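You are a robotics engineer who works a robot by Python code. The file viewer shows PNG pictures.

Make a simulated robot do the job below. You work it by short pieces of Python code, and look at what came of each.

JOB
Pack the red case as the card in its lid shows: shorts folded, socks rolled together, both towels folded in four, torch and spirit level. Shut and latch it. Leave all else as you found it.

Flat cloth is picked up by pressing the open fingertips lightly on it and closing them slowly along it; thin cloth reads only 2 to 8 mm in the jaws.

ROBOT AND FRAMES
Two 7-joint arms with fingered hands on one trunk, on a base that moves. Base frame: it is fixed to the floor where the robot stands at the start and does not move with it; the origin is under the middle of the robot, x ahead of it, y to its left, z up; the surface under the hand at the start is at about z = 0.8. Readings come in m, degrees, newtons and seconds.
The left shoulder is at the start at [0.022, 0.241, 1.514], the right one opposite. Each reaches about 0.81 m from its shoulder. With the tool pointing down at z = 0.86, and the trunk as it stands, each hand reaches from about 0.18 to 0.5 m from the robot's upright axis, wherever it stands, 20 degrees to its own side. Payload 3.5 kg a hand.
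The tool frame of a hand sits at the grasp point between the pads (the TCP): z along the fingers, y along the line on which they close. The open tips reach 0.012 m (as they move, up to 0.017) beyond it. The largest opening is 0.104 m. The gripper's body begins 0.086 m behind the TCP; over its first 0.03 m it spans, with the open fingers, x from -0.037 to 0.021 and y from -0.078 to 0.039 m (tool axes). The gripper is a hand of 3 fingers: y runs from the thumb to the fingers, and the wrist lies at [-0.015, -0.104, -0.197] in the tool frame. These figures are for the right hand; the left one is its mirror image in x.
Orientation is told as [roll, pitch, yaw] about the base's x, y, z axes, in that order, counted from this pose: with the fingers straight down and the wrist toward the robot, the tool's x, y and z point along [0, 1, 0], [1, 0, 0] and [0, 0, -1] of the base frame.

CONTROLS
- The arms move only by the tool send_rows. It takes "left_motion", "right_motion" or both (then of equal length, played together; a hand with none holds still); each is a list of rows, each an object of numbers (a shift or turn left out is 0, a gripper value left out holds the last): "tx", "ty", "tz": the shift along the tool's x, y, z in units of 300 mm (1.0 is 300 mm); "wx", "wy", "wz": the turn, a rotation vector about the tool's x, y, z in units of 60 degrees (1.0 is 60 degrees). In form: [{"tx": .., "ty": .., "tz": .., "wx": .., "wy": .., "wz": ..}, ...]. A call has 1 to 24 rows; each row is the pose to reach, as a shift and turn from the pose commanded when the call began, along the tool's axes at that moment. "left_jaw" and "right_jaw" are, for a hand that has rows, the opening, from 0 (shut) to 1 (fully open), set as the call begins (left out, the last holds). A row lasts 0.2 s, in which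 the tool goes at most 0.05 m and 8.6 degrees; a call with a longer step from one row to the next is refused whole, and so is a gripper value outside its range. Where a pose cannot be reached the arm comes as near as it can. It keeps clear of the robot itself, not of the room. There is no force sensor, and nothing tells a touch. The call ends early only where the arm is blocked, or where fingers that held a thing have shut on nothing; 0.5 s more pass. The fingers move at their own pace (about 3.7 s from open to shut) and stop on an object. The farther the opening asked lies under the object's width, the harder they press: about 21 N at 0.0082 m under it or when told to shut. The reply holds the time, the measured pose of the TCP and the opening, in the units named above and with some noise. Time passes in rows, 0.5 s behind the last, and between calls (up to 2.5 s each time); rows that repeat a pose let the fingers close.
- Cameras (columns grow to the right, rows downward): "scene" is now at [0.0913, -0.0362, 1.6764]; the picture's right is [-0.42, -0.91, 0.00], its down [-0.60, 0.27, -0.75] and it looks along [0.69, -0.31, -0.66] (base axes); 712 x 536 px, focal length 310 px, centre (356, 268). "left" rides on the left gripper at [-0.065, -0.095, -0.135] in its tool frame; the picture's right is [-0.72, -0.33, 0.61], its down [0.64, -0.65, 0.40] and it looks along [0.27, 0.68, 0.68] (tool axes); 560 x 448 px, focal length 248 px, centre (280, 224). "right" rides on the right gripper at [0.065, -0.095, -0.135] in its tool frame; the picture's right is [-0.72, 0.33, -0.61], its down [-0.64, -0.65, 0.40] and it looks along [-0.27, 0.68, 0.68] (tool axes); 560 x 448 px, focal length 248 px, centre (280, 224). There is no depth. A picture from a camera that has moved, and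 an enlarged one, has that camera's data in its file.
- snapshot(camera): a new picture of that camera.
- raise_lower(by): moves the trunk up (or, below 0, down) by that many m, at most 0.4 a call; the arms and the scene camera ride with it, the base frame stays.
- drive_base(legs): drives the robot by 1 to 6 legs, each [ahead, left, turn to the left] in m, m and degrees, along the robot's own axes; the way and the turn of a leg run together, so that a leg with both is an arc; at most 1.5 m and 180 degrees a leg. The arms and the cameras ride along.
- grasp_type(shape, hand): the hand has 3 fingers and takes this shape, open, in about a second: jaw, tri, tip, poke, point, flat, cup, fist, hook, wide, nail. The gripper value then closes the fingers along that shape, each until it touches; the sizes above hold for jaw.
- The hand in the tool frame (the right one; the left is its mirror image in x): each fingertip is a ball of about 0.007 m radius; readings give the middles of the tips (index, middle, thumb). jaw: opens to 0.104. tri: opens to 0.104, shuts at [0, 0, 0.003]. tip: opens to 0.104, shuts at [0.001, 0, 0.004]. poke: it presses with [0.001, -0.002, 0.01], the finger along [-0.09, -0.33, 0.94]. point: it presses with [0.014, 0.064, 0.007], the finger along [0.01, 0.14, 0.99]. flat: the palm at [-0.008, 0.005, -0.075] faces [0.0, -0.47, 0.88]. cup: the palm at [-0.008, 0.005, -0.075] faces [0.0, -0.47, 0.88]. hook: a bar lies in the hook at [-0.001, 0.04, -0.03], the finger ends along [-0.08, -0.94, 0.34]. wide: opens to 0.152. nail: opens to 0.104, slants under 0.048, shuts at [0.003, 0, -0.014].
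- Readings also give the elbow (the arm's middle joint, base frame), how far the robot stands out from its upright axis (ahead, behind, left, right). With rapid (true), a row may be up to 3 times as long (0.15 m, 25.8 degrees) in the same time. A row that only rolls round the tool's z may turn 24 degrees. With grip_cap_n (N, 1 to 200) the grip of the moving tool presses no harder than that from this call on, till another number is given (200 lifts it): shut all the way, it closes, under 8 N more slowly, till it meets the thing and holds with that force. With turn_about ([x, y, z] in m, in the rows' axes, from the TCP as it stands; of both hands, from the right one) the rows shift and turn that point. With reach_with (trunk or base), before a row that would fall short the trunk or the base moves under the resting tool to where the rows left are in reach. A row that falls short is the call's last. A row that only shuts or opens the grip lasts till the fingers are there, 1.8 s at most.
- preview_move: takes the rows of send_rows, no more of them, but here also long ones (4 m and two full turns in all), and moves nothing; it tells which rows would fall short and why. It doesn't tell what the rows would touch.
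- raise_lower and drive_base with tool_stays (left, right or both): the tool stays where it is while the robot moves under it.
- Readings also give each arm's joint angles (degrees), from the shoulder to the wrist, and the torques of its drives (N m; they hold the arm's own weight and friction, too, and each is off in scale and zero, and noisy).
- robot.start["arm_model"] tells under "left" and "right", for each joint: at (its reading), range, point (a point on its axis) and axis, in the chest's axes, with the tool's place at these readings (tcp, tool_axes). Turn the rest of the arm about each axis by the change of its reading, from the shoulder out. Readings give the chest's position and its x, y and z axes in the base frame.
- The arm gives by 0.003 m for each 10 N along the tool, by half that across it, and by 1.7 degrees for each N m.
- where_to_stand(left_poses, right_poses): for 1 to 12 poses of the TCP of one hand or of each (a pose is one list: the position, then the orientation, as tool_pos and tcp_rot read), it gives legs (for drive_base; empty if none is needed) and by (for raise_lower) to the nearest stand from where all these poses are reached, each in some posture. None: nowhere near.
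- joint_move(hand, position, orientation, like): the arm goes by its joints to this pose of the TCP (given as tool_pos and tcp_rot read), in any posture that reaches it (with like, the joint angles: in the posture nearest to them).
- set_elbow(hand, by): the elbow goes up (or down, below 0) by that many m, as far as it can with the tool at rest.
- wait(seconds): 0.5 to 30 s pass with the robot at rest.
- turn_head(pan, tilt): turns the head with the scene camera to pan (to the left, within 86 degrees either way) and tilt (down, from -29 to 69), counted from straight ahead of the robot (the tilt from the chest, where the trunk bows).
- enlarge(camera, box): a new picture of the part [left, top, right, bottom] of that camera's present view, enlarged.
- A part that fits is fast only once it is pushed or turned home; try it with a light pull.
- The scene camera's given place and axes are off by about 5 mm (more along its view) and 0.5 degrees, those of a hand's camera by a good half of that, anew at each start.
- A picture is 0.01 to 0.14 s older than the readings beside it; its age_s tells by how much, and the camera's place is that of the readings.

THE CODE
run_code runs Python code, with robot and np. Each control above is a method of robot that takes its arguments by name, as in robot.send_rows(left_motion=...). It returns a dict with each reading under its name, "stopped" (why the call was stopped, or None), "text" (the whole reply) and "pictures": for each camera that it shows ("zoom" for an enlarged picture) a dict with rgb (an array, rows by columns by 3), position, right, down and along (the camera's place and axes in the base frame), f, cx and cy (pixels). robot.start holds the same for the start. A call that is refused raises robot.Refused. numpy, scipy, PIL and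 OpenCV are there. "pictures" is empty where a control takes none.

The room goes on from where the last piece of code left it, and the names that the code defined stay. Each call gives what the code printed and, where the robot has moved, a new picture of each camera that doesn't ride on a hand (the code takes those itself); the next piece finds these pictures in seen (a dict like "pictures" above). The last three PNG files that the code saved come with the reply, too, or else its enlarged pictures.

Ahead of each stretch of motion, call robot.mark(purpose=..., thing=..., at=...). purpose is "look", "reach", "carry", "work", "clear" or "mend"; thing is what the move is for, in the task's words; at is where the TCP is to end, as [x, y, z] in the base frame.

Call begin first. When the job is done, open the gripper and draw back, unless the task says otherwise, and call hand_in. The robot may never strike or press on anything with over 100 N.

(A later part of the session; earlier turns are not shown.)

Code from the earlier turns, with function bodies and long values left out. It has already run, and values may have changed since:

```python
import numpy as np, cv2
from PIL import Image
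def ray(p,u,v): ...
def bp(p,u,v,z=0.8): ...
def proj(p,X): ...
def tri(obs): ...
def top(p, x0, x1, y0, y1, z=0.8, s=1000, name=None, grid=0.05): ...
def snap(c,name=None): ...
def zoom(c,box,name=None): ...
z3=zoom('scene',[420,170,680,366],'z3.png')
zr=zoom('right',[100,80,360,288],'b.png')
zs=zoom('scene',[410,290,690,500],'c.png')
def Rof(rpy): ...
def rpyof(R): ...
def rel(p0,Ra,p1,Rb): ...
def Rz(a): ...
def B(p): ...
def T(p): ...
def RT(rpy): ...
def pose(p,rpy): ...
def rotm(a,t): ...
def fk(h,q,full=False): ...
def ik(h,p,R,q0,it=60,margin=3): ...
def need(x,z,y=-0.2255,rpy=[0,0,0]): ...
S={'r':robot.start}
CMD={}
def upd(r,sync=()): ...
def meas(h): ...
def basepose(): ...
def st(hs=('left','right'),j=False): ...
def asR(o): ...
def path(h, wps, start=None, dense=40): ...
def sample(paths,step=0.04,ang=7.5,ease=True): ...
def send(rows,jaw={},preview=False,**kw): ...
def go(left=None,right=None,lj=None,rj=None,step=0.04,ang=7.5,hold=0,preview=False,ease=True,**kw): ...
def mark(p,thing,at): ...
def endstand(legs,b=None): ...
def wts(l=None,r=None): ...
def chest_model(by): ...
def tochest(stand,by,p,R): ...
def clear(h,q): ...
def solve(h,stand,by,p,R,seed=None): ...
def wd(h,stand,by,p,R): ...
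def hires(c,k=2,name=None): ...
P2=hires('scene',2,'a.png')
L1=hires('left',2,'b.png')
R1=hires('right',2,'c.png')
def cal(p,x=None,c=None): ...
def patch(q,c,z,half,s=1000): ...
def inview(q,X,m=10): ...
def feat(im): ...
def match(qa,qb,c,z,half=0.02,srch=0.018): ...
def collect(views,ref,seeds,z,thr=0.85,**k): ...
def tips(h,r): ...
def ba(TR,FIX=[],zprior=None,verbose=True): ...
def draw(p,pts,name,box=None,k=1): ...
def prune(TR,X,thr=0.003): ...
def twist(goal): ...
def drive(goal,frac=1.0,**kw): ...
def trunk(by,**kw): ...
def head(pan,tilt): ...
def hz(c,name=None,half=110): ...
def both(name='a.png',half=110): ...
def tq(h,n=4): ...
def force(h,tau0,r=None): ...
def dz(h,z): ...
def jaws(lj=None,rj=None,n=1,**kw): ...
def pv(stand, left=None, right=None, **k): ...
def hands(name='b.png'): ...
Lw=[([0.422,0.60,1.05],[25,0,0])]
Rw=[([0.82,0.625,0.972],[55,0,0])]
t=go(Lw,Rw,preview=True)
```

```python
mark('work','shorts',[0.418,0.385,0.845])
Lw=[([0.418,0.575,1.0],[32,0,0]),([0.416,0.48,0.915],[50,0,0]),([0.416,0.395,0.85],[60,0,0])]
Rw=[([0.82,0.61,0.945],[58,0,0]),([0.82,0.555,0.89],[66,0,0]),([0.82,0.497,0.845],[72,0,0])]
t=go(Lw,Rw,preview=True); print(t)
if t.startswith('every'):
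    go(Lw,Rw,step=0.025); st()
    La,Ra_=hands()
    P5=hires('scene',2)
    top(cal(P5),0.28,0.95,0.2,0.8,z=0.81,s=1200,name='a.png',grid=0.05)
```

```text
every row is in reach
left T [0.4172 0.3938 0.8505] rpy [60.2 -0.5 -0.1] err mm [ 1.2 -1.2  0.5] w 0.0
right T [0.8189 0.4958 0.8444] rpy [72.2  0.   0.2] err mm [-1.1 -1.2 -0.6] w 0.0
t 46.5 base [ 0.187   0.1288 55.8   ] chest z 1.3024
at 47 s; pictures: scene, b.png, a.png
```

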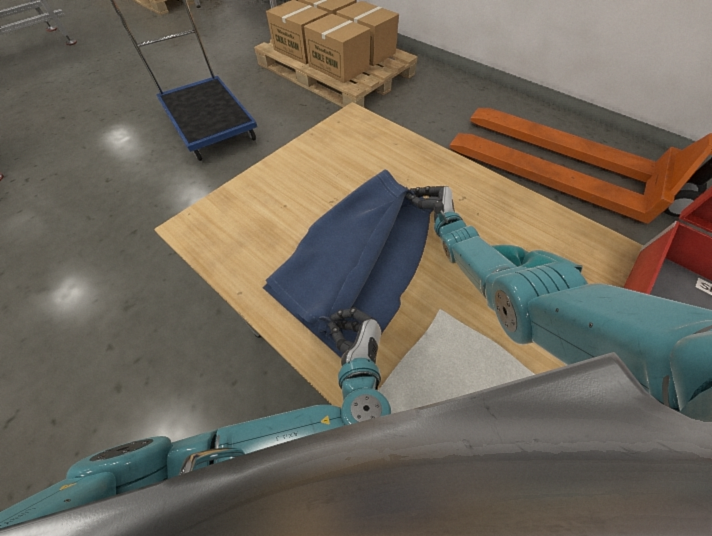

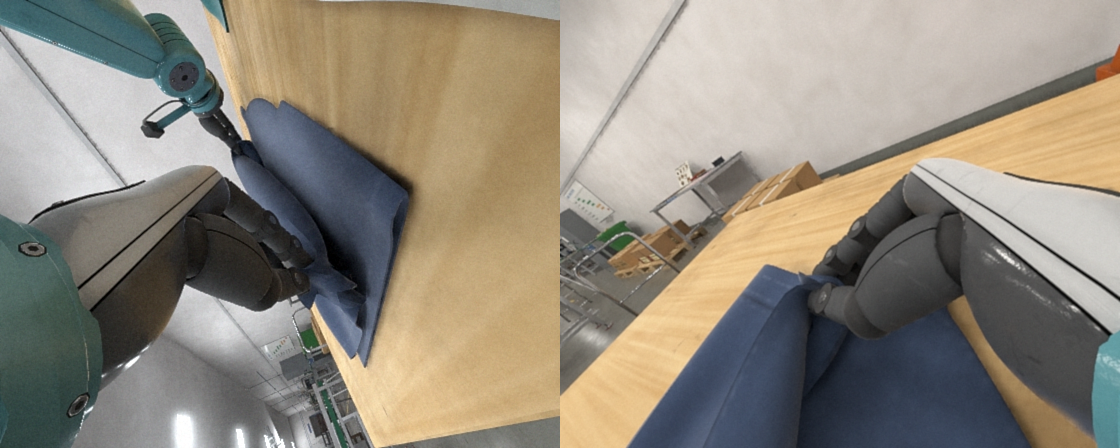

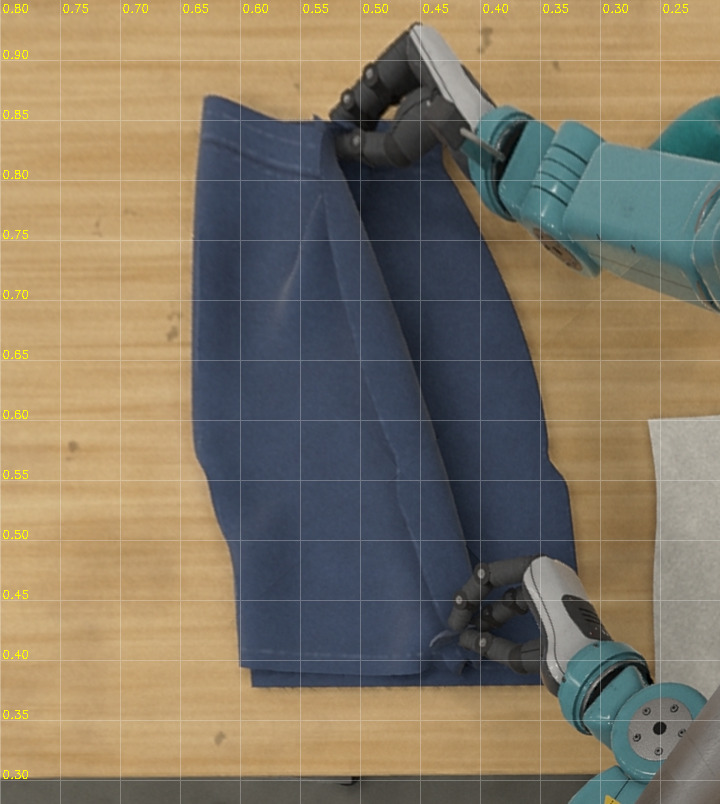

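```python
mark('clear','shorts',[0.416,0.36,0.85])
go([([0.416,0.383,0.846],None)],[([0.82,0.487,0.843],None)])
jaws(0.035,0.035,n=1); st()
La,Ra_=hands()
P5=hires('scene',2)
top(cal(P5),0.28,0.95,0.2,0.8,z=0.81,s=1200,name='a.png',grid=0.05)
```

```text
left T [0.4164 0.3825 0.8463] rpy [60.  -0.2 -0. ] err mm [ 0.4 -0.5  0.3] w 0.0349
right T [0.8203 0.4863 0.843 ] rpy [72.1  0.   0. ] err mm [ 0.3 -0.7  0. ] w 0.0357
t 48.6 base [ 0.187   0.1288 55.8   ] chest z 1.3024
at 49 s; pictures: scene, b.png, a.png
```

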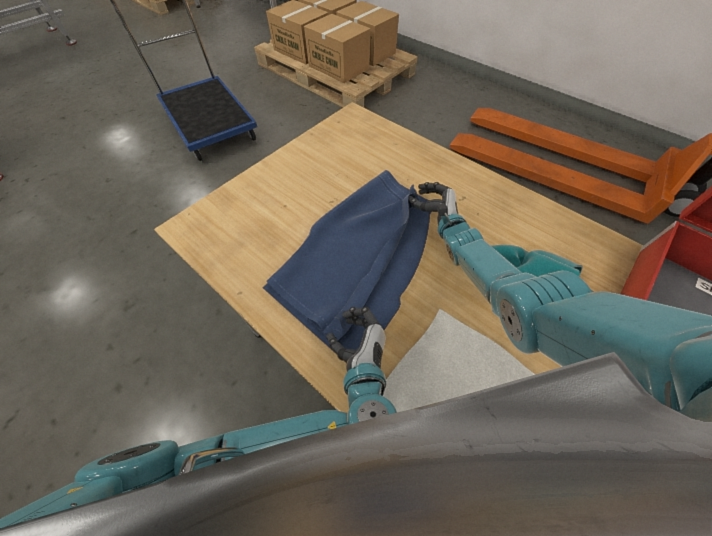

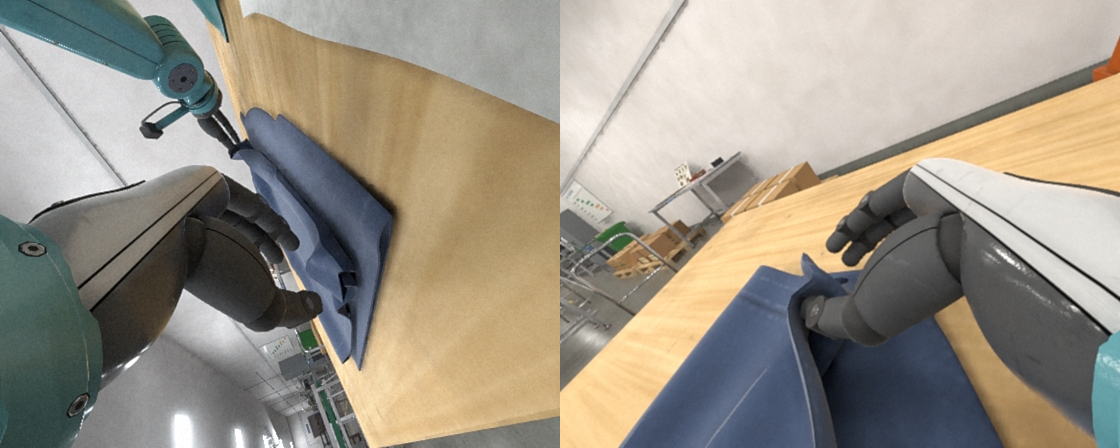

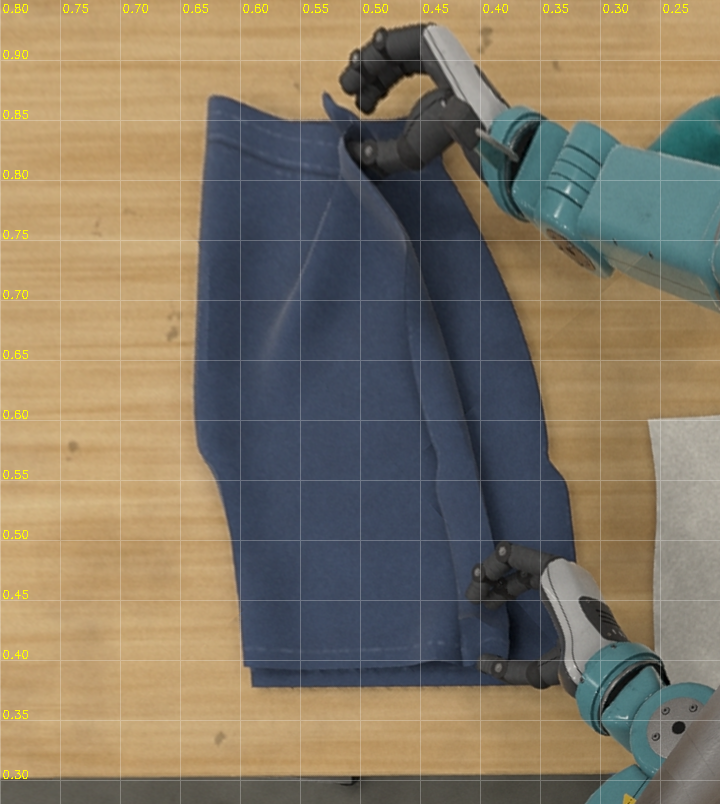

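```python
go(None,[([0.82,0.44,0.842],None),([0.80,0.40,0.88],[45,0,0])],step=0.025); st()
La,Ra_=hands()
P5=hires('scene',2)
top(cal(P5),0.28,0.95,0.2,0.8,z=0.81,s=1200,name='a.png',grid=0.05)
za=zoom('scene',[250,160,450,380],'c.png')
```

```text
left T [0.4165 0.3827 0.8463] rpy [60.  -0.2 -0. ] err mm [ 0.5 -0.3  0.3] w 0.0351
right T [0.7996 0.3999 0.8799] rpy [44.9  0.  -0.1] err mm [-0.4 -0.1 -0.1] w 0.0357
t 50.7 base [ 0.187   0.1288 55.8   ] chest z 1.3021
at 51 s; pictures: scene, b.png, a.png, c.png
```

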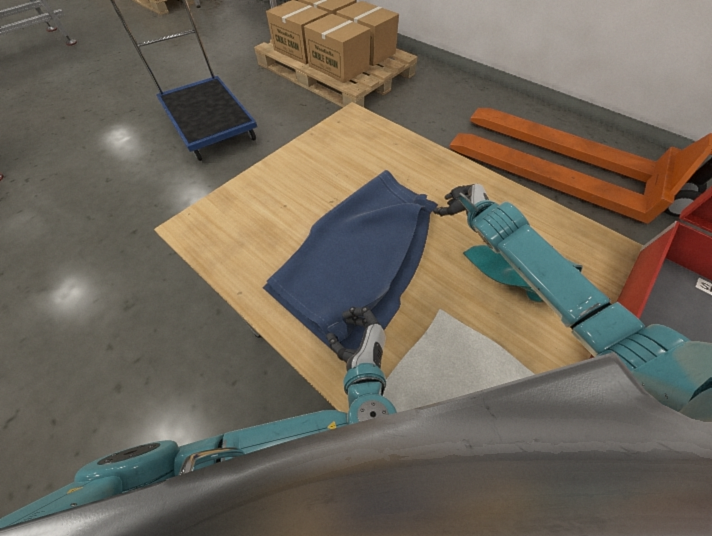

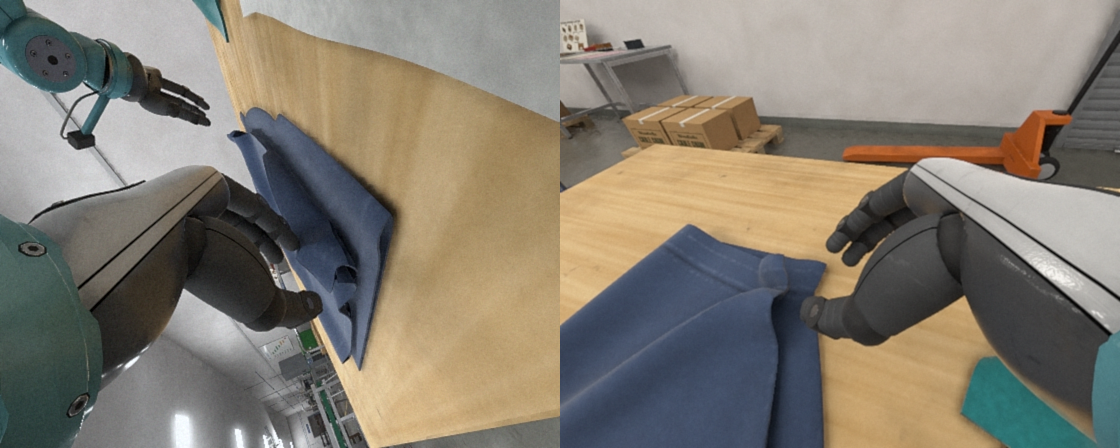

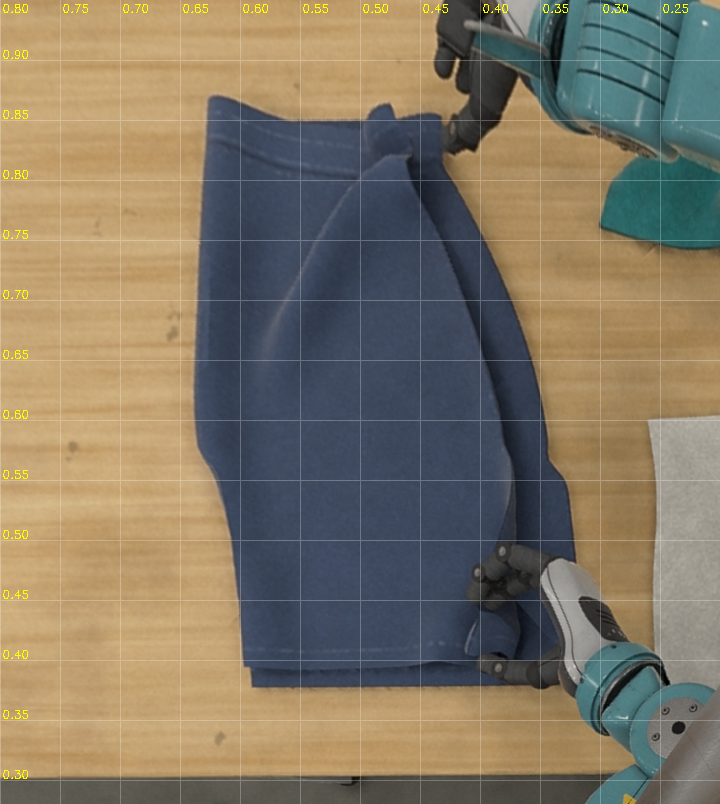

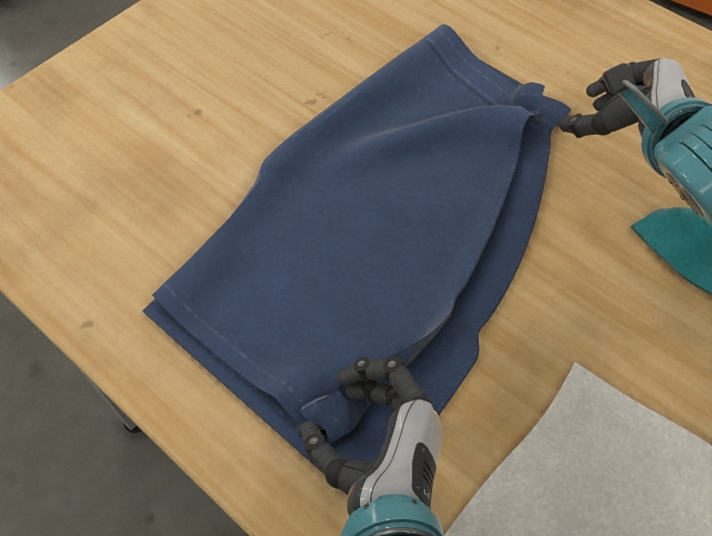

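```python
za=zoom('scene',[315,290,395,350],'a.png');zb=zoom('scene',[385,175,455,228],'b.png')
zc=zoom('left',[280,200,420,312]);zd=zoom('right',[150,220,290,332]);Image.fromarray(np.hstack([zc['rgb'],zd['rgb']])).save('c.png')
for z,c in((za,'scene'),(zb,'scene'),(zc,'left'),(zd,'right')): z['cam']=c
```

```text
at 51 s; pictures: a.png, b.png, c.png
```

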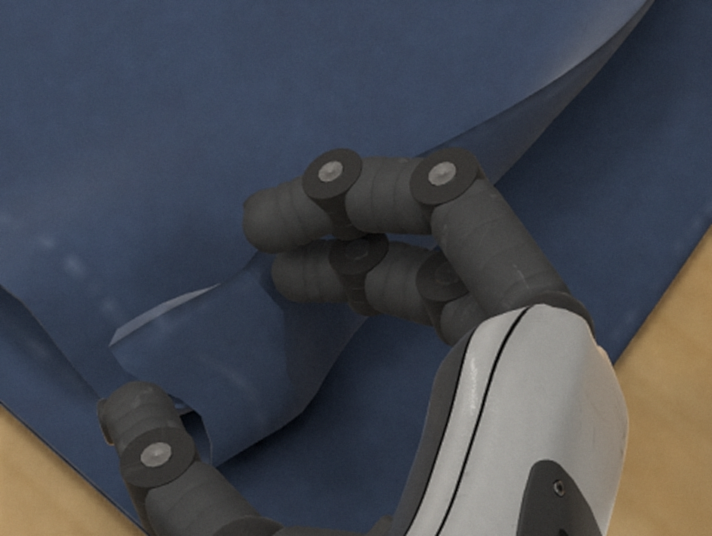

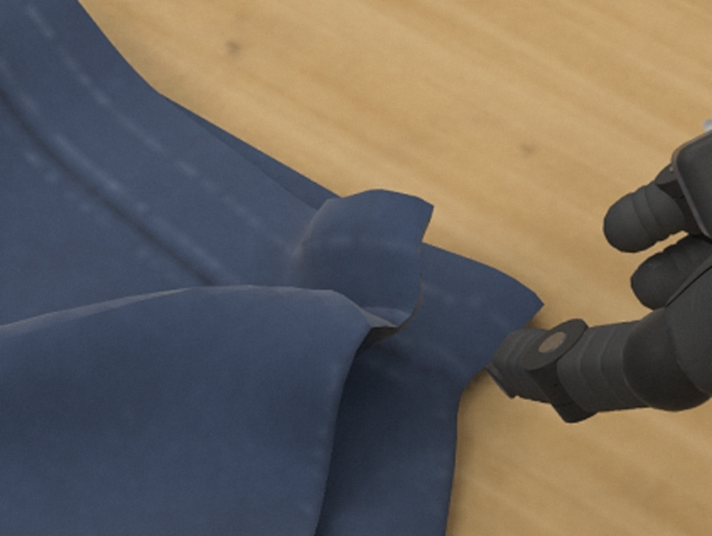

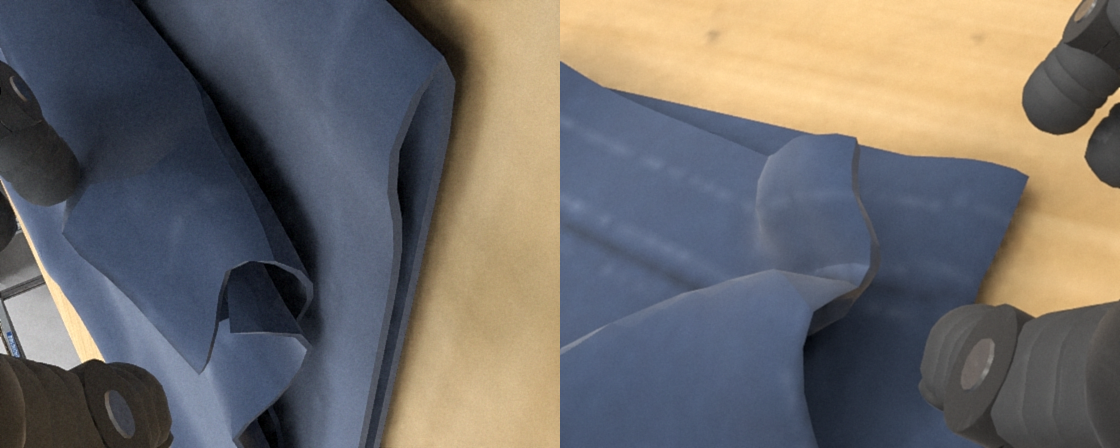

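```python
mark('mend','shorts',[0.425,0.31,0.83])
Lw=[([0.42,0.385,0.87],[45,0,0]),([0.428,0.445,0.865],[5,0,0]),([0.428,0.445,0.8235],[5,0,0])]
Rw=[([0.815,0.46,0.885],[45,0,0]),([0.82,0.525,0.87],[45,0,0]),([0.82,0.525,0.83],[45,0,0])]
L2=[([0.428,0.33,0.8235],[5,0,0]),([0.428,0.30,0.85],[10,0,0])];R2=[([0.825,0.44,0.83],None),([0.82,0.40,0.86],None)]
t=go(Lw+L2,Rw+R2,preview=True); print(t)
if t.startswith('every'):
    go(Lw,Rw); st(); both('c.png',150)
    go(L2,R2,step=0.015); st()
    La,Ra_=hands()
    P5=hires('scene',2)
    top(cal(P5),0.28,0.95,0.2,0.8,z=0.81,s=1200,name='a.png',grid=0.05)
```

```text
every row is in reach
left T [0.4287 0.4449 0.8237] rpy [ 5.  -0.1  0.1] err mm [ 0.7 -0.1  0.2] w 0.0351
right T [0.8199 0.5251 0.8303] rpy [45.1  0.  -0.1] err mm [-0.1  0.1  0.3] w 0.0357
t 53.3 base [ 0.187   0.1288 55.8   ] chest z 1.3025
left T [0.4286 0.2995 0.8495] rpy [9.9 0.1 0.2] err mm [ 0.6 -0.5 -0.5] w 0.0351
right T [0.8198 0.4002 0.8605] rpy [45.   0.  -0.1] err mm [-0.2  0.2  0.5] w 0.0357
t 56.3 base [ 0.187   0.1288 55.8   ] chest z 1.3027
at 56 s; pictures: scene, c.png, b.png, a.png
```

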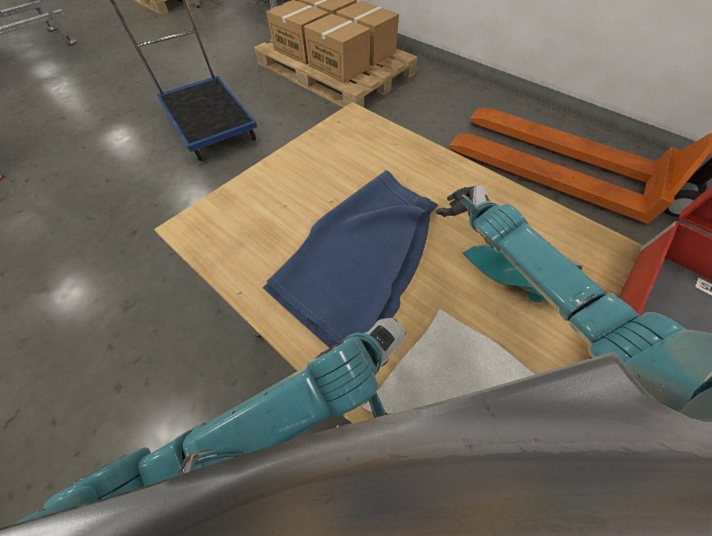

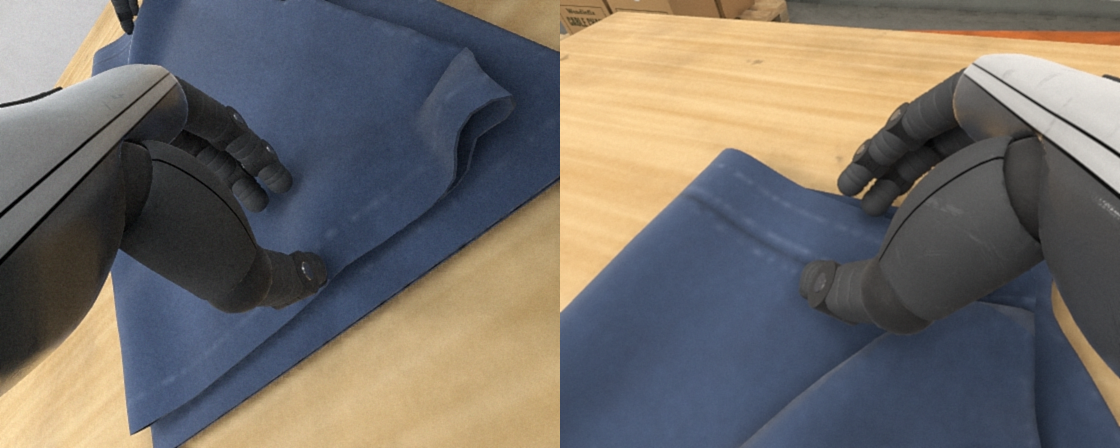

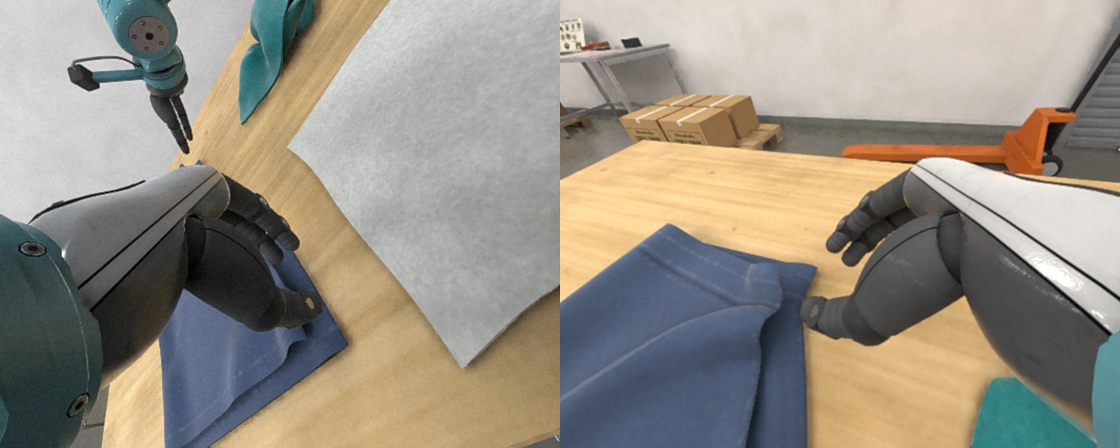

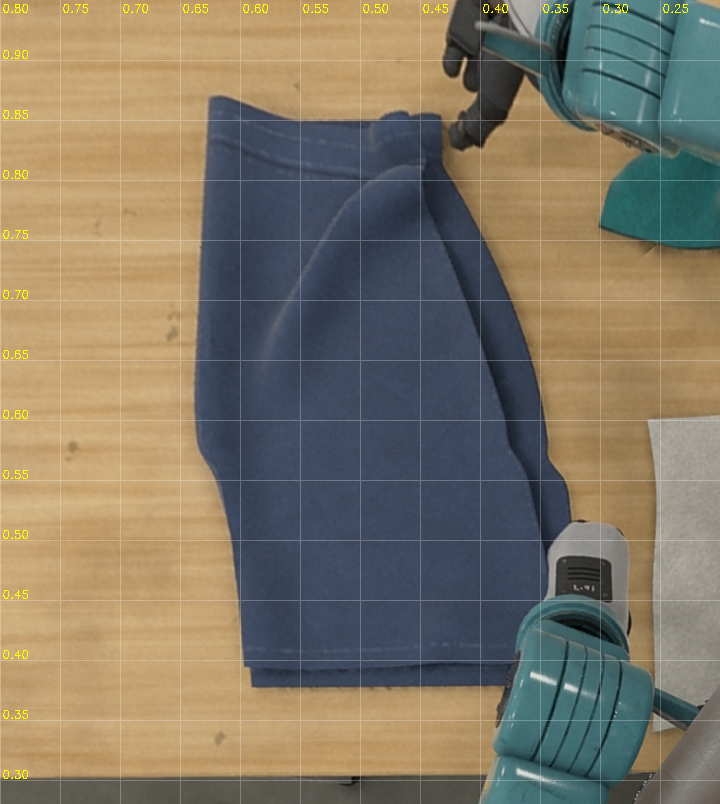

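```python
def rb(p,rpy=(0,0,0),b=None):
    b=basepose() if b is None else b; return (Rz(b[2])@np.asarray(p,float)+[b[0],b[1],0],Rz(b[2])@asR(rpy))
Lw=[([0.42,0.33,0.90],[0,0,10]),rb([0.44,0.13,0.95])];Rw=[([0.76,0.40,0.92],[25,0,20]),rb([0.44,-0.13,0.95])]
t=go(Lw,Rw,preview=True); print(t)
if t.startswith('every'):
    mark('reach','shorts',[0.63,0.612,0.82])
    go(Lw,Rw,lj=0.07,rj=0.07); st()
    drive((0.17,0.51,0)); head(0,55)
    La,Ra_=hands()
    P6=hires('scene',2)
    top(cal(P6),0.28,0.95,0.2,0.8,z=0.81,s=1200,name='a.png',grid=0.05)
```

```text
every row is in reach
left T [0.3268 0.566  0.95  ] rpy [-0.2  0.1 55.7] err mm [-0.   0.3  0. ] w 0.0701
right T [0.5418 0.4182 0.9507] rpy [-0.2 -0.1 55.8] err mm [-0.1 -1.4  0.7] w 0.0685
t 59.2 base [ 0.187   0.1288 55.8   ] chest z 1.3021
left T [0.5995 0.6623 0.9503] rpy [-0.1  0.   1.4] err mm [0. 0. 0.] w 0.0701
right T [0.6067 0.4022 0.9504] rpy [-0.1 -0.1  1.6] err mm [0. 0. 0.] w 0.0685
t 62.1 base [0.164  0.5209 1.8   ] chest z 1.3021
at 63 s; pictures: scene, b.png, a.png
```

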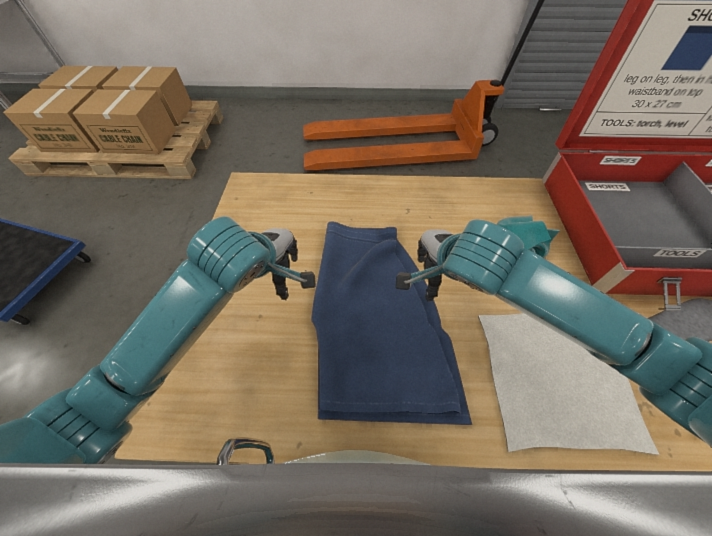

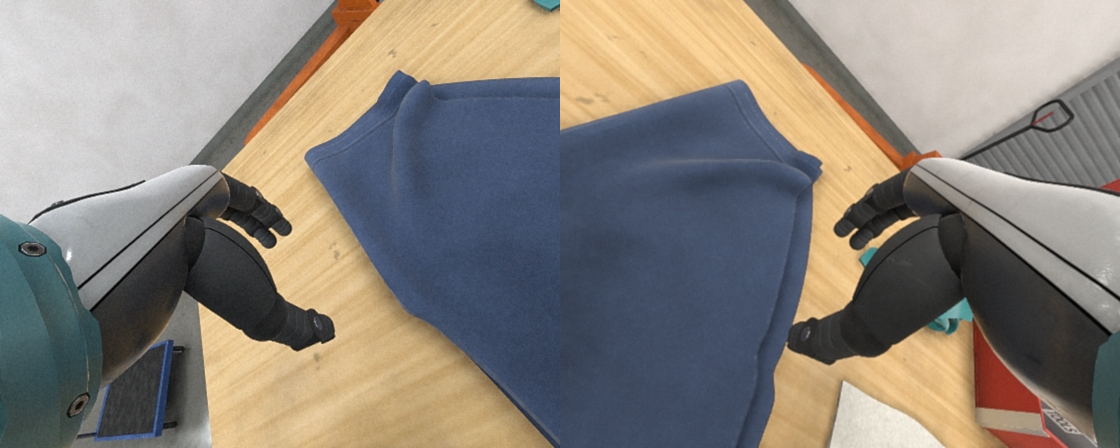

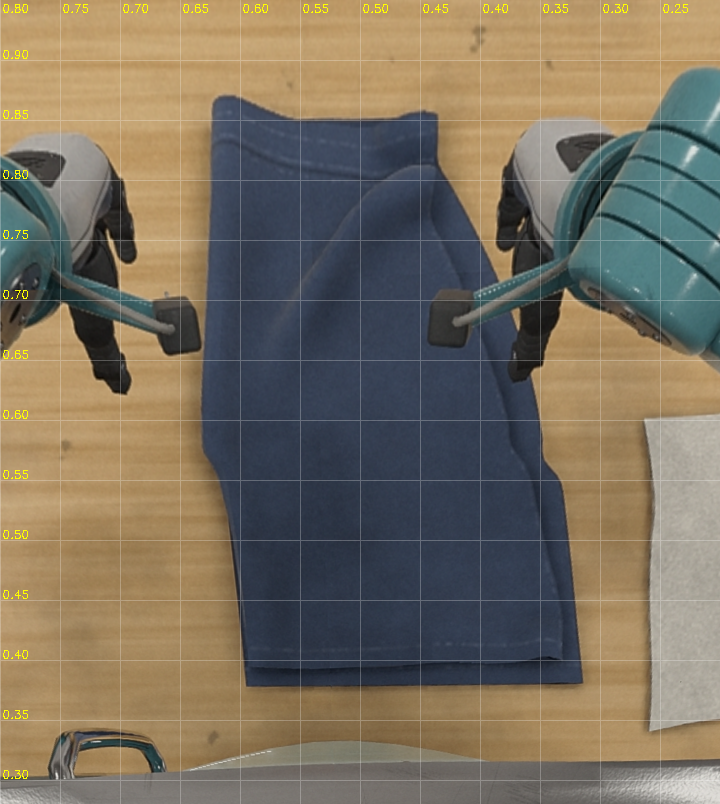

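```python
Lw=[([0.63,0.611,0.86],[0,0,0]),([0.63,0.611,0.816],None)];Rw=[([0.63,0.408,0.86],[0,0,0]),([0.63,0.408,0.816],None)]
t=go(Lw,Rw,preview=True); print(t)
go(Lw,Rw); st()
def err(h): return np.round((meas(h)[0]-CMD[h][0])*1000,1)
go(dz('left',0.8115),dz('right',0.8115)); print(err('left'),err('right'))
both('a.png',130)
mark('work','shorts',CMD['left'][0])
jaws(0,0,n=2); st(); print(S['r']['left_fingertips'],S['r']['right_fingertips'])
both('b.png',130)
```

```text
every row is in reach
left T [0.6305 0.6109 0.8169] rpy [ 0.1 -0.1 -0.1] err mm [ 0.5 -0.1  0.9] w 0.0699
right T [0.6297 0.4084 0.8162] rpy [-0.1  0.   0.2] err mm [-0.3  0.4  0.2] w 0.0685
t 64.6 base [0.1642 0.5211 1.8   ] chest z 1.3025
[ 1.  -0.3  3.3] [0.6 0.7 3. ]
left T [0.6313 0.6111 0.8156] rpy [ 0.  -0.4 -0. ] err mm [1.3 0.1 4.1] w 0.004
right T [0.6307 0.4092 0.8153] rpy [ 0.  -0.1  0.2] err mm [0.7 1.2 3.8] w 0.0
t 69.2 base [0.1642 0.5211 1.8   ] chest z 1.3025
[[-0.0076, 0.0043, 0.0039], [0.0125, 0.0062, 0.0033], [-0.0004, -0.013, 0.0032]] [[0.0062, 0.0014, 0.0036], [-0.0072, 0.0021, 0.0036], [0.0016, -0.0165, 0.0035]]
at 69 s; pictures: scene, a.png, b.png
```

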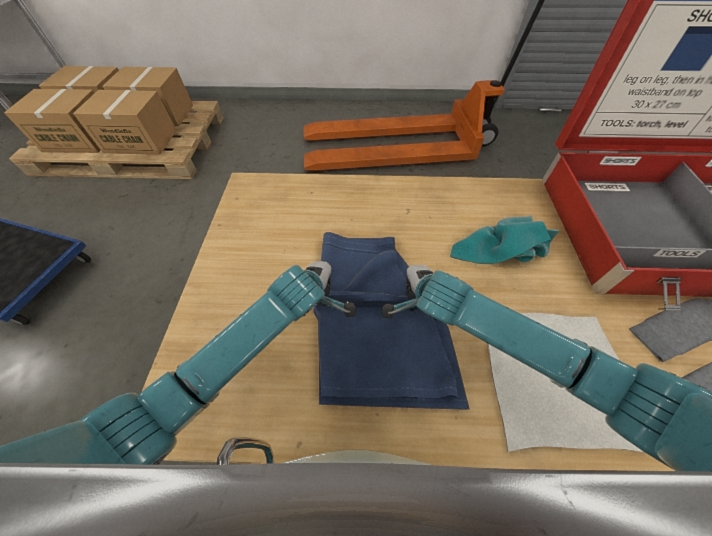

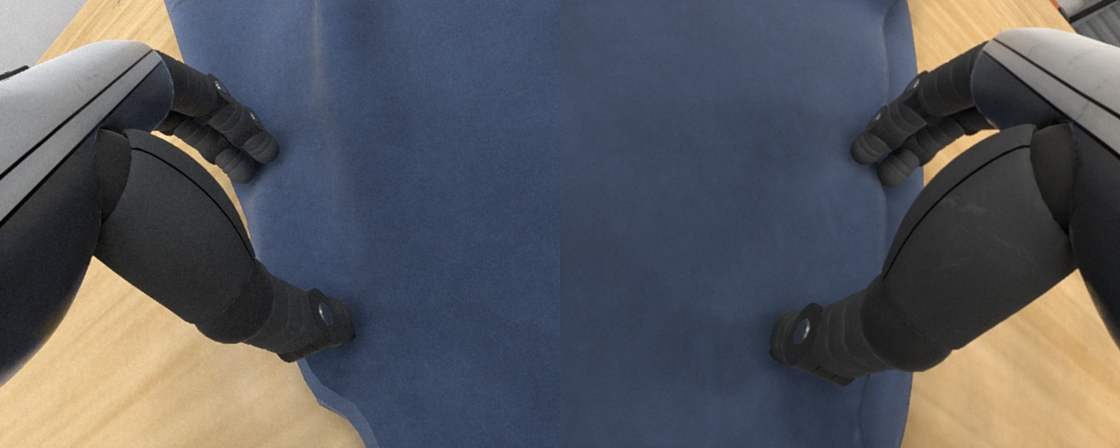

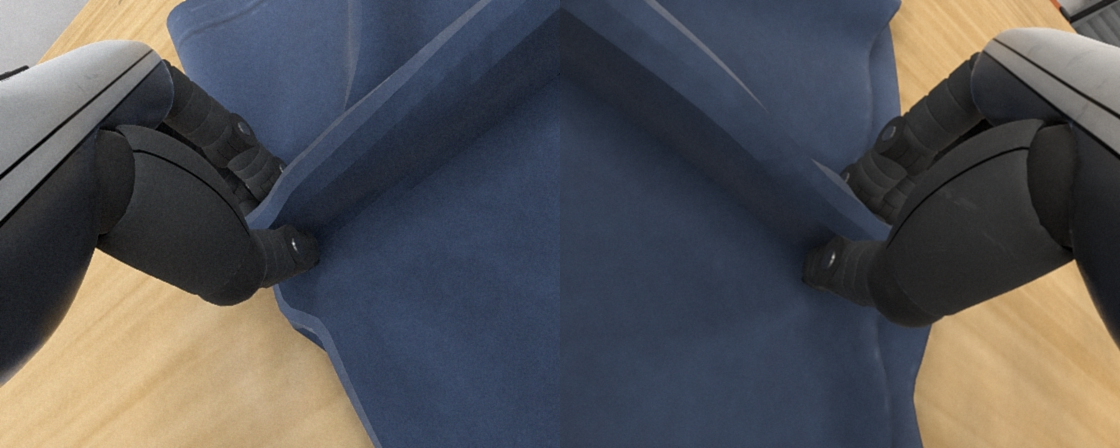

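```python
mark('carry','shorts',[0.63,0.611,1.12])
go(dz('left',0.93),dz('right',0.93),step=0.02); st()
La,Ra_=hands()
za=zoom('scene',[230,190,500,400],'a.png')
```

```text
left T [0.6301 0.6115 0.9301] rpy [ 0.1 -0.1 -0. ] err mm [0.1 0.5 0.1] w 0.0
right T [0.6301 0.4088 0.93  ] rpy [-0.1 -0.1  0.2] err mm [0.1 0.8 0. ] w 0.0
t 71.0 base [0.1642 0.5211 1.8   ] chest z 1.3022
at 71 s; pictures: scene, b.png, a.png
```

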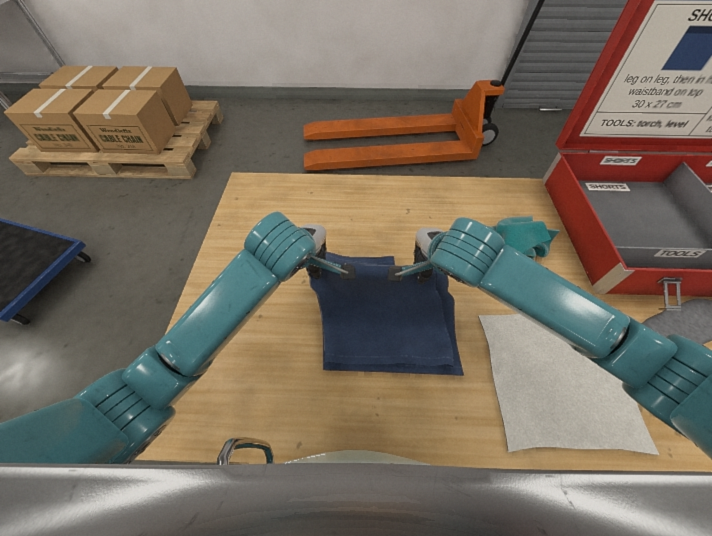

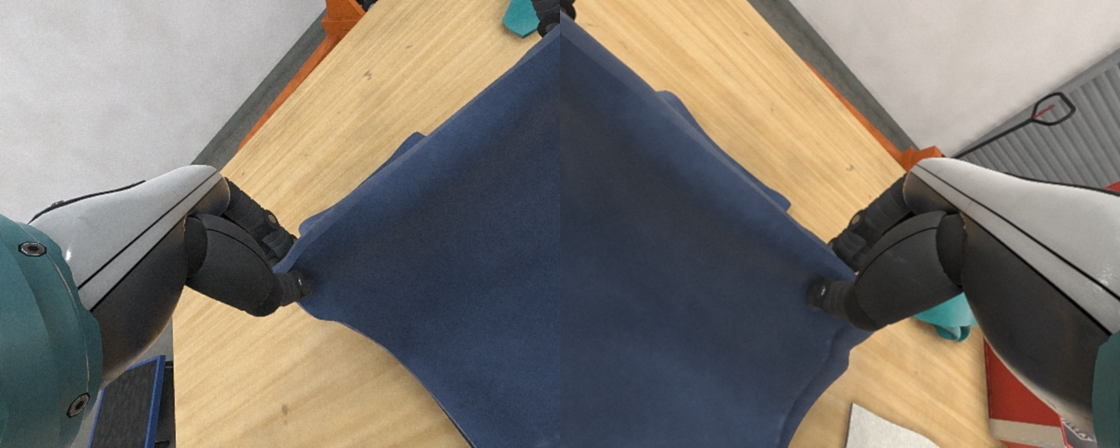

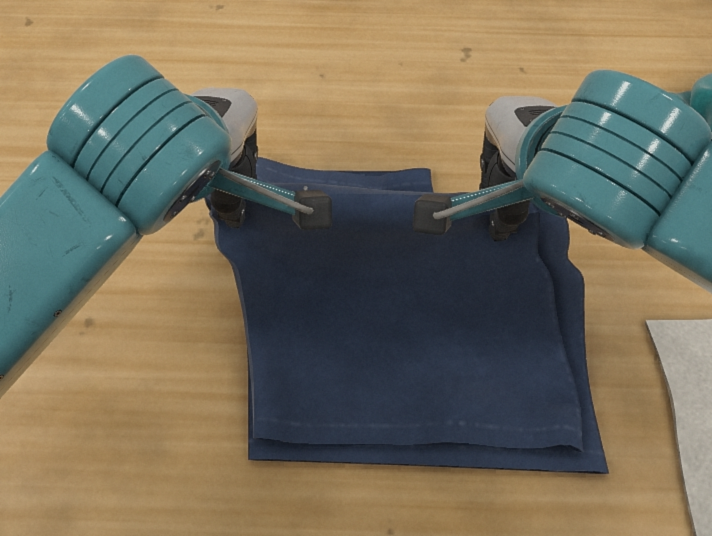

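```python
Lw=[([0.63,0.611,1.06],[0,0,0]),([0.66,0.611,1.19],[0,-30,0])];Rw=[([0.63,0.408,1.06],[0,0,0]),([0.66,0.408,1.19],[0,-30,0])]
t=go(Lw,Rw,preview=True); print(t)
if t.startswith('every'): go(Lw,Rw,step=0.025); st(j=True)
q2,ql,qr,q3=cal(P2),cal(L1),cal(R1),cal(z3)
print('rim FL',tri([(q2,897,474),(ql,637,249),(q3,47,304)]))
print('rim BL',tri([(q2,933,299),(ql,472,197),(q3,92,77)]))
print('rim BR',tri([(q2,1376,370),(qr,721,241),(q3,586,173)]))
print('div back',tri([(q2,1175,353),(qr,595,142),(q3,364,146)]))
print('div x tools',tri([(q2,1207,510),(qr,556,263),(q3,378,344)]))
print('div sock R',tri([(q2,1411,483),(q3,608,311)]))
print('floor shorts BR',tri([(q2,1148,392),(ql,663,47),(qr,561,180),(q3,338,184)]))
print('rim FR',tri([(cal(zr),519,160),(cal(zs),656,130),(q3,679,467)]))
La,Ra_=hands()
```

```text
every row is in reach
left T [0.6604 0.6114 1.1897] rpy [  0.2 -29.9   0. ] err mm [ 0.4  0.4 -0.3] w 0.0
   q [51.3, 15.1, -45.3, 129.3, -2.6, -104.2, 45.7] tq [11.22, -0.91, 4.12, 2.76, -0.75, 0.6, -0.02] elbow [0.4324 0.8255 1.116 ]
right T [0.6604 0.4086 1.1902] rpy [  0.2 -29.9  -0.2] err mm [0.4 0.6 0.2] w 0.0
   q [57.7, 28.5, -50.4, 134.1, 6.5, -105.2, 58.1] tq [15.05, 0.27, 6.04, 2.82, -0.77, 0.29, 0.08] elbow [0.4541 0.1613 1.154 ]
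t 74.1 base [0.1642 0.5211 1.8   ] chest z 1.3022
rim FL (array([ 0.6619, -0.0305,  0.9112]), [array([4.5, 1.2]), array([-7.2,  2.3]), array([-1.1,  3. ])])
rim BL (array([ 1.0767, -0.0239,  0.8973]), [array([ 0.5, -0.1]), array([ 0.1, -0. ]), array([-0.7, -0.1])])
rim BR (array([ 1.0758, -0.6183,  0.9066]), [array([ 1.3, -0.3]), array([-1.2, -0.3]), array([0.8, 0.1])])
div back (array([ 1.0746, -0.3792,  0.8792]), [array([-0.7,  0.3]), array([ 0.4, -0.1]), array([0.3, 0. ])])
div x tools (array([ 0.7486, -0.378 ,  0.8844]), [array([-0.4, -0.5]), array([-1.2, -0.1]), array([1.7, 0.3])])
div sock R (array([ 0.8784, -0.6201,  0.8816]), [array([-0.3, -0.2]), array([0.3, 0.3])])
floor shorts BR (array([ 1.0753, -0.3775,  0.8069]), [array([-1.8, -0.2]), array([ 1.2, -0.6]), array([1.9, 0.1]), array([-1.4,  0.1])])
rim FR (array([ 0.6777, -0.6292,  0.9006]), [array([-0.4, -0.1]), array([0.4, 0.1]), array([ 0.2, -0. ])])
at 74 s; pictures: scene, b.png
```

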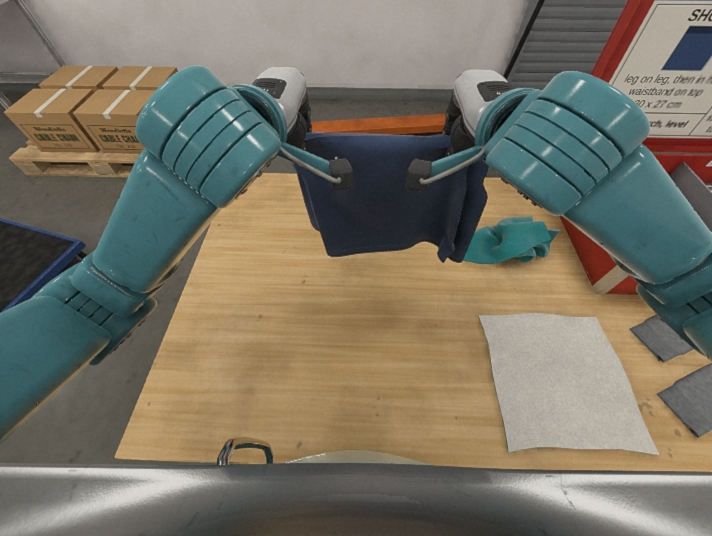

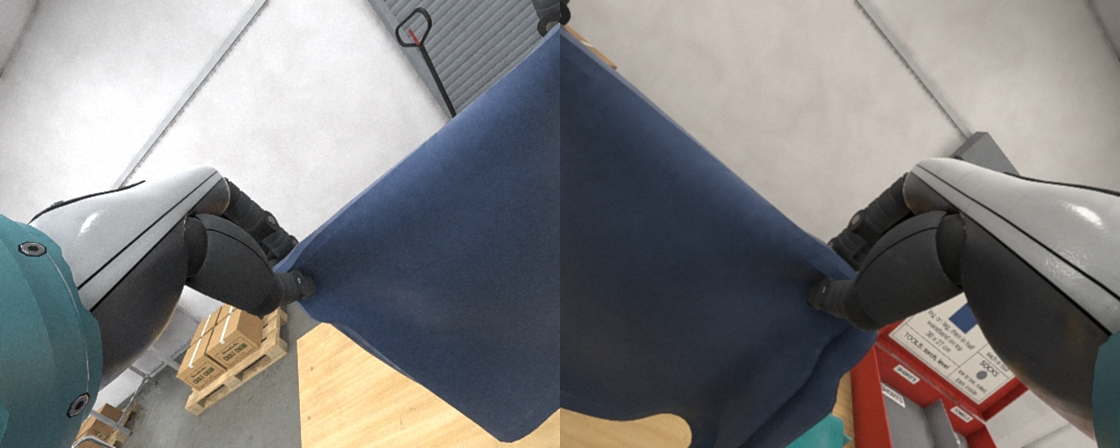

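```python
mark('carry','shorts',[0.80,-0.072,0.85])
drive((0.20,-0.172,0))
La,Ra_=hands()
P7=hires('scene',2,'a.png')
```

```text
left T [ 0.6929 -0.133   1.1896] rpy [  0.1 -29.8  -2.8] err mm [0. 0. 0.] w 0.0
right T [ 0.6825 -0.3354  1.1899] rpy [  0.2 -29.9  -3.1] err mm [0. 0. 0.] w 0.0
t 78.2 base [ 0.1937 -0.2017 -1.2   ] chest z 1.3023
at 79 s; pictures: scene, b.png, a.png
```

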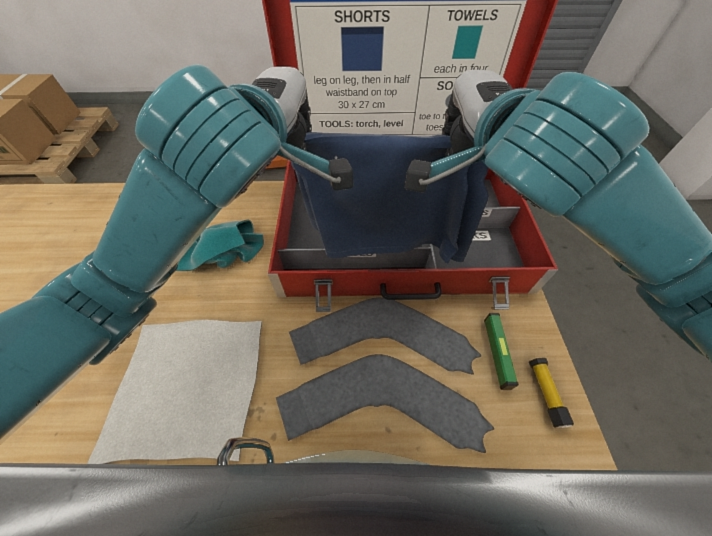

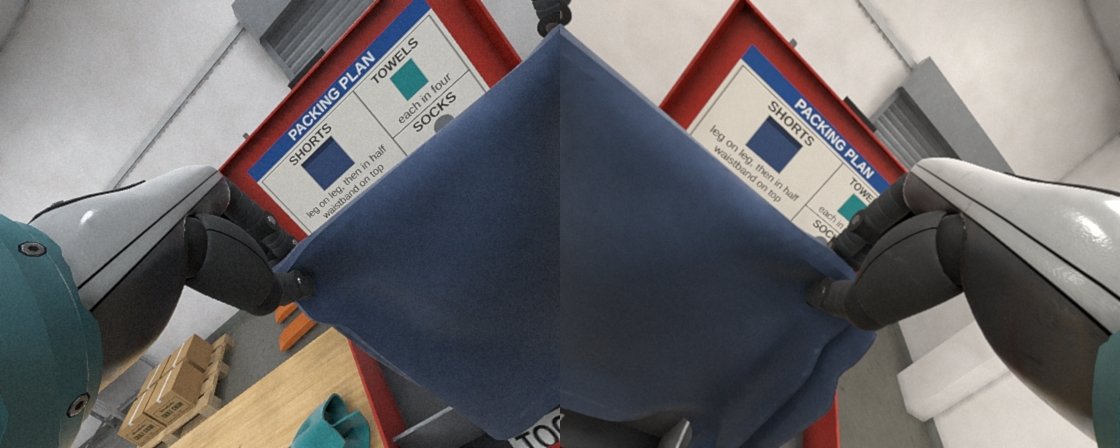

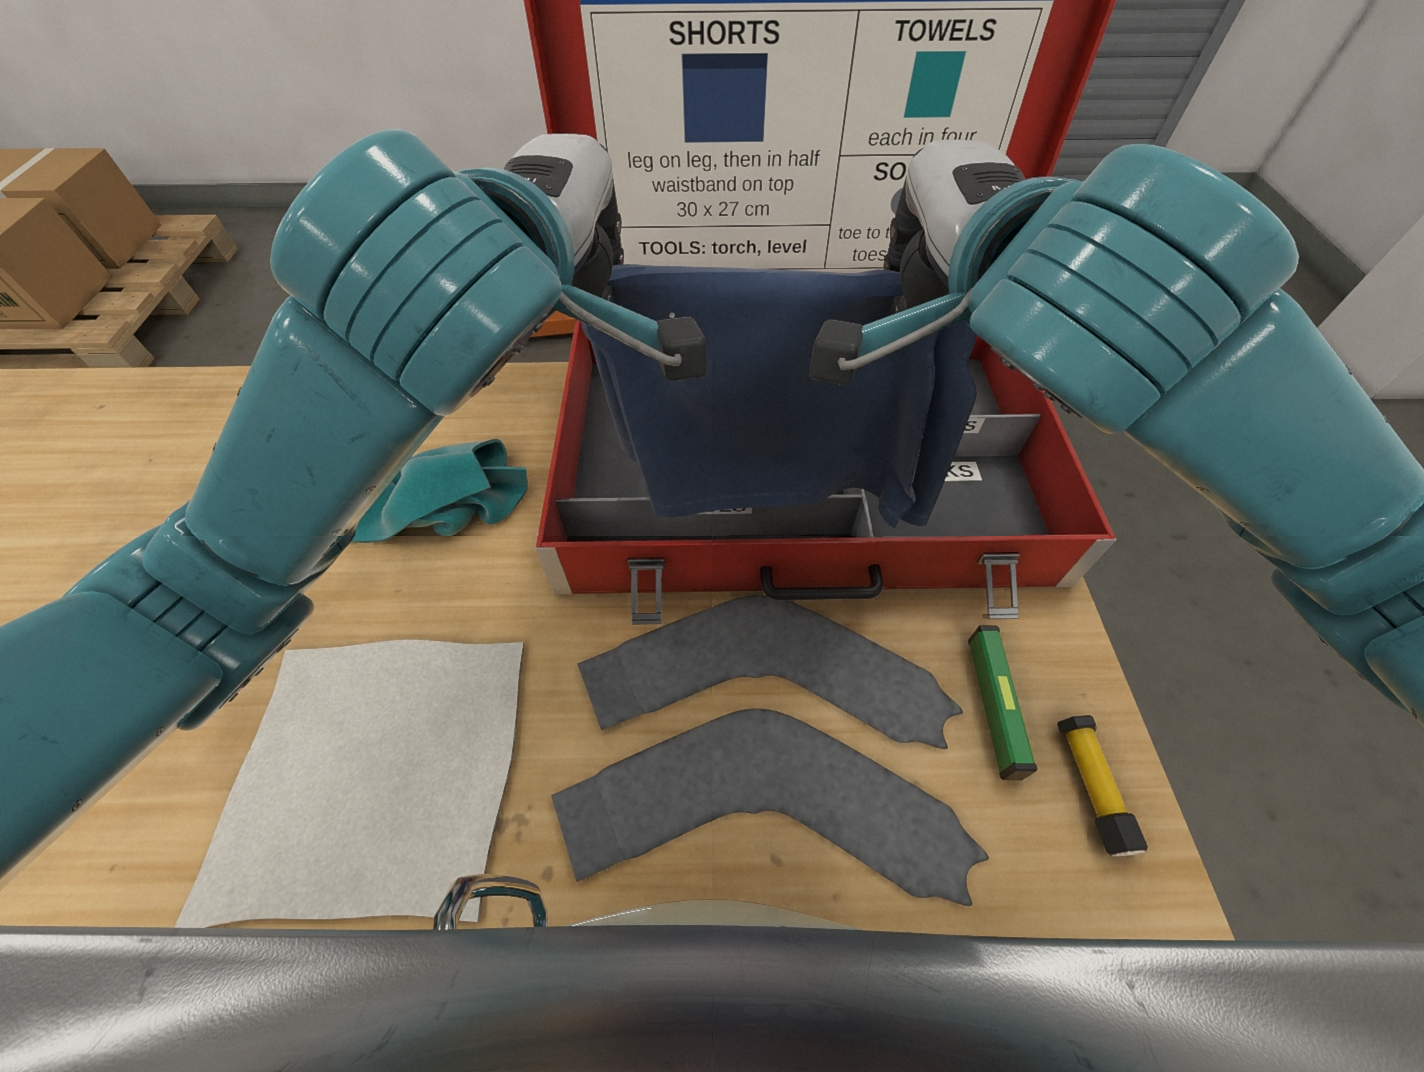

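```python
vl,vr=-0.072,-0.275
Lw=[([0.90,vl,1.19],[0,-45,0])];Rw=[([0.90,vr,1.19],[0,-45,0])]
t=go(Lw,Rw,preview=True); print(t)
if t.startswith('every'):
    go(Lw,Rw,step=0.03); st()
    trunk(-0.085)
    print(S['r']['chest position'],S['r']['chest axes'])
    W=[(1.005,1.06,-48),(1.0,1.03,-45),(0.92,0.955,-30),(0.86,0.90,-12),(0.82,0.865,0)]
    print(go([([u,vl,z],[0,p,0]) for u,z,p in W],[([u,vr,z],[0,p,0]) for u,z,p in W],preview=True))
    La,Ra_=hands()
    za=zoom('scene',[230,100,500,303],'a.png')
```

```text
every row is in reach
left T [ 0.9002 -0.073   1.1897] rpy [  0.2 -45.   -0.2] err mm [ 0.2 -1.  -0.3] w 0.0
right T [ 0.9004 -0.2746  1.1896] rpy [ -0.2 -44.6  -0.2] err mm [ 0.4  0.4 -0.4] w 0.0
t 83.4 base [ 0.1937 -0.2021 -1.2   ] chest z 1.3028
left T [ 0.8995 -0.0728  1.1068] rpy [  0.2 -45.   -0.2] err mm [0. 0. 0.] w 0.0
right T [ 0.8994 -0.2754  1.1065] rpy [ -0.1 -45.   -0.1] err mm [0. 0. 0.] w 0.0
t 85.0 base [ 0.1937 -0.2021 -1.2   ] chest z 1.2168
[]
[0.2736, -0.1511, 1.2168] [[0.9761, 0.1823, -0.1186], [-0.1836, 0.983, 0.0], [0.1166, 0.0218, 0.9929]]
every row is in reach
at 85 s; pictures: scene, b.png, a.png
```

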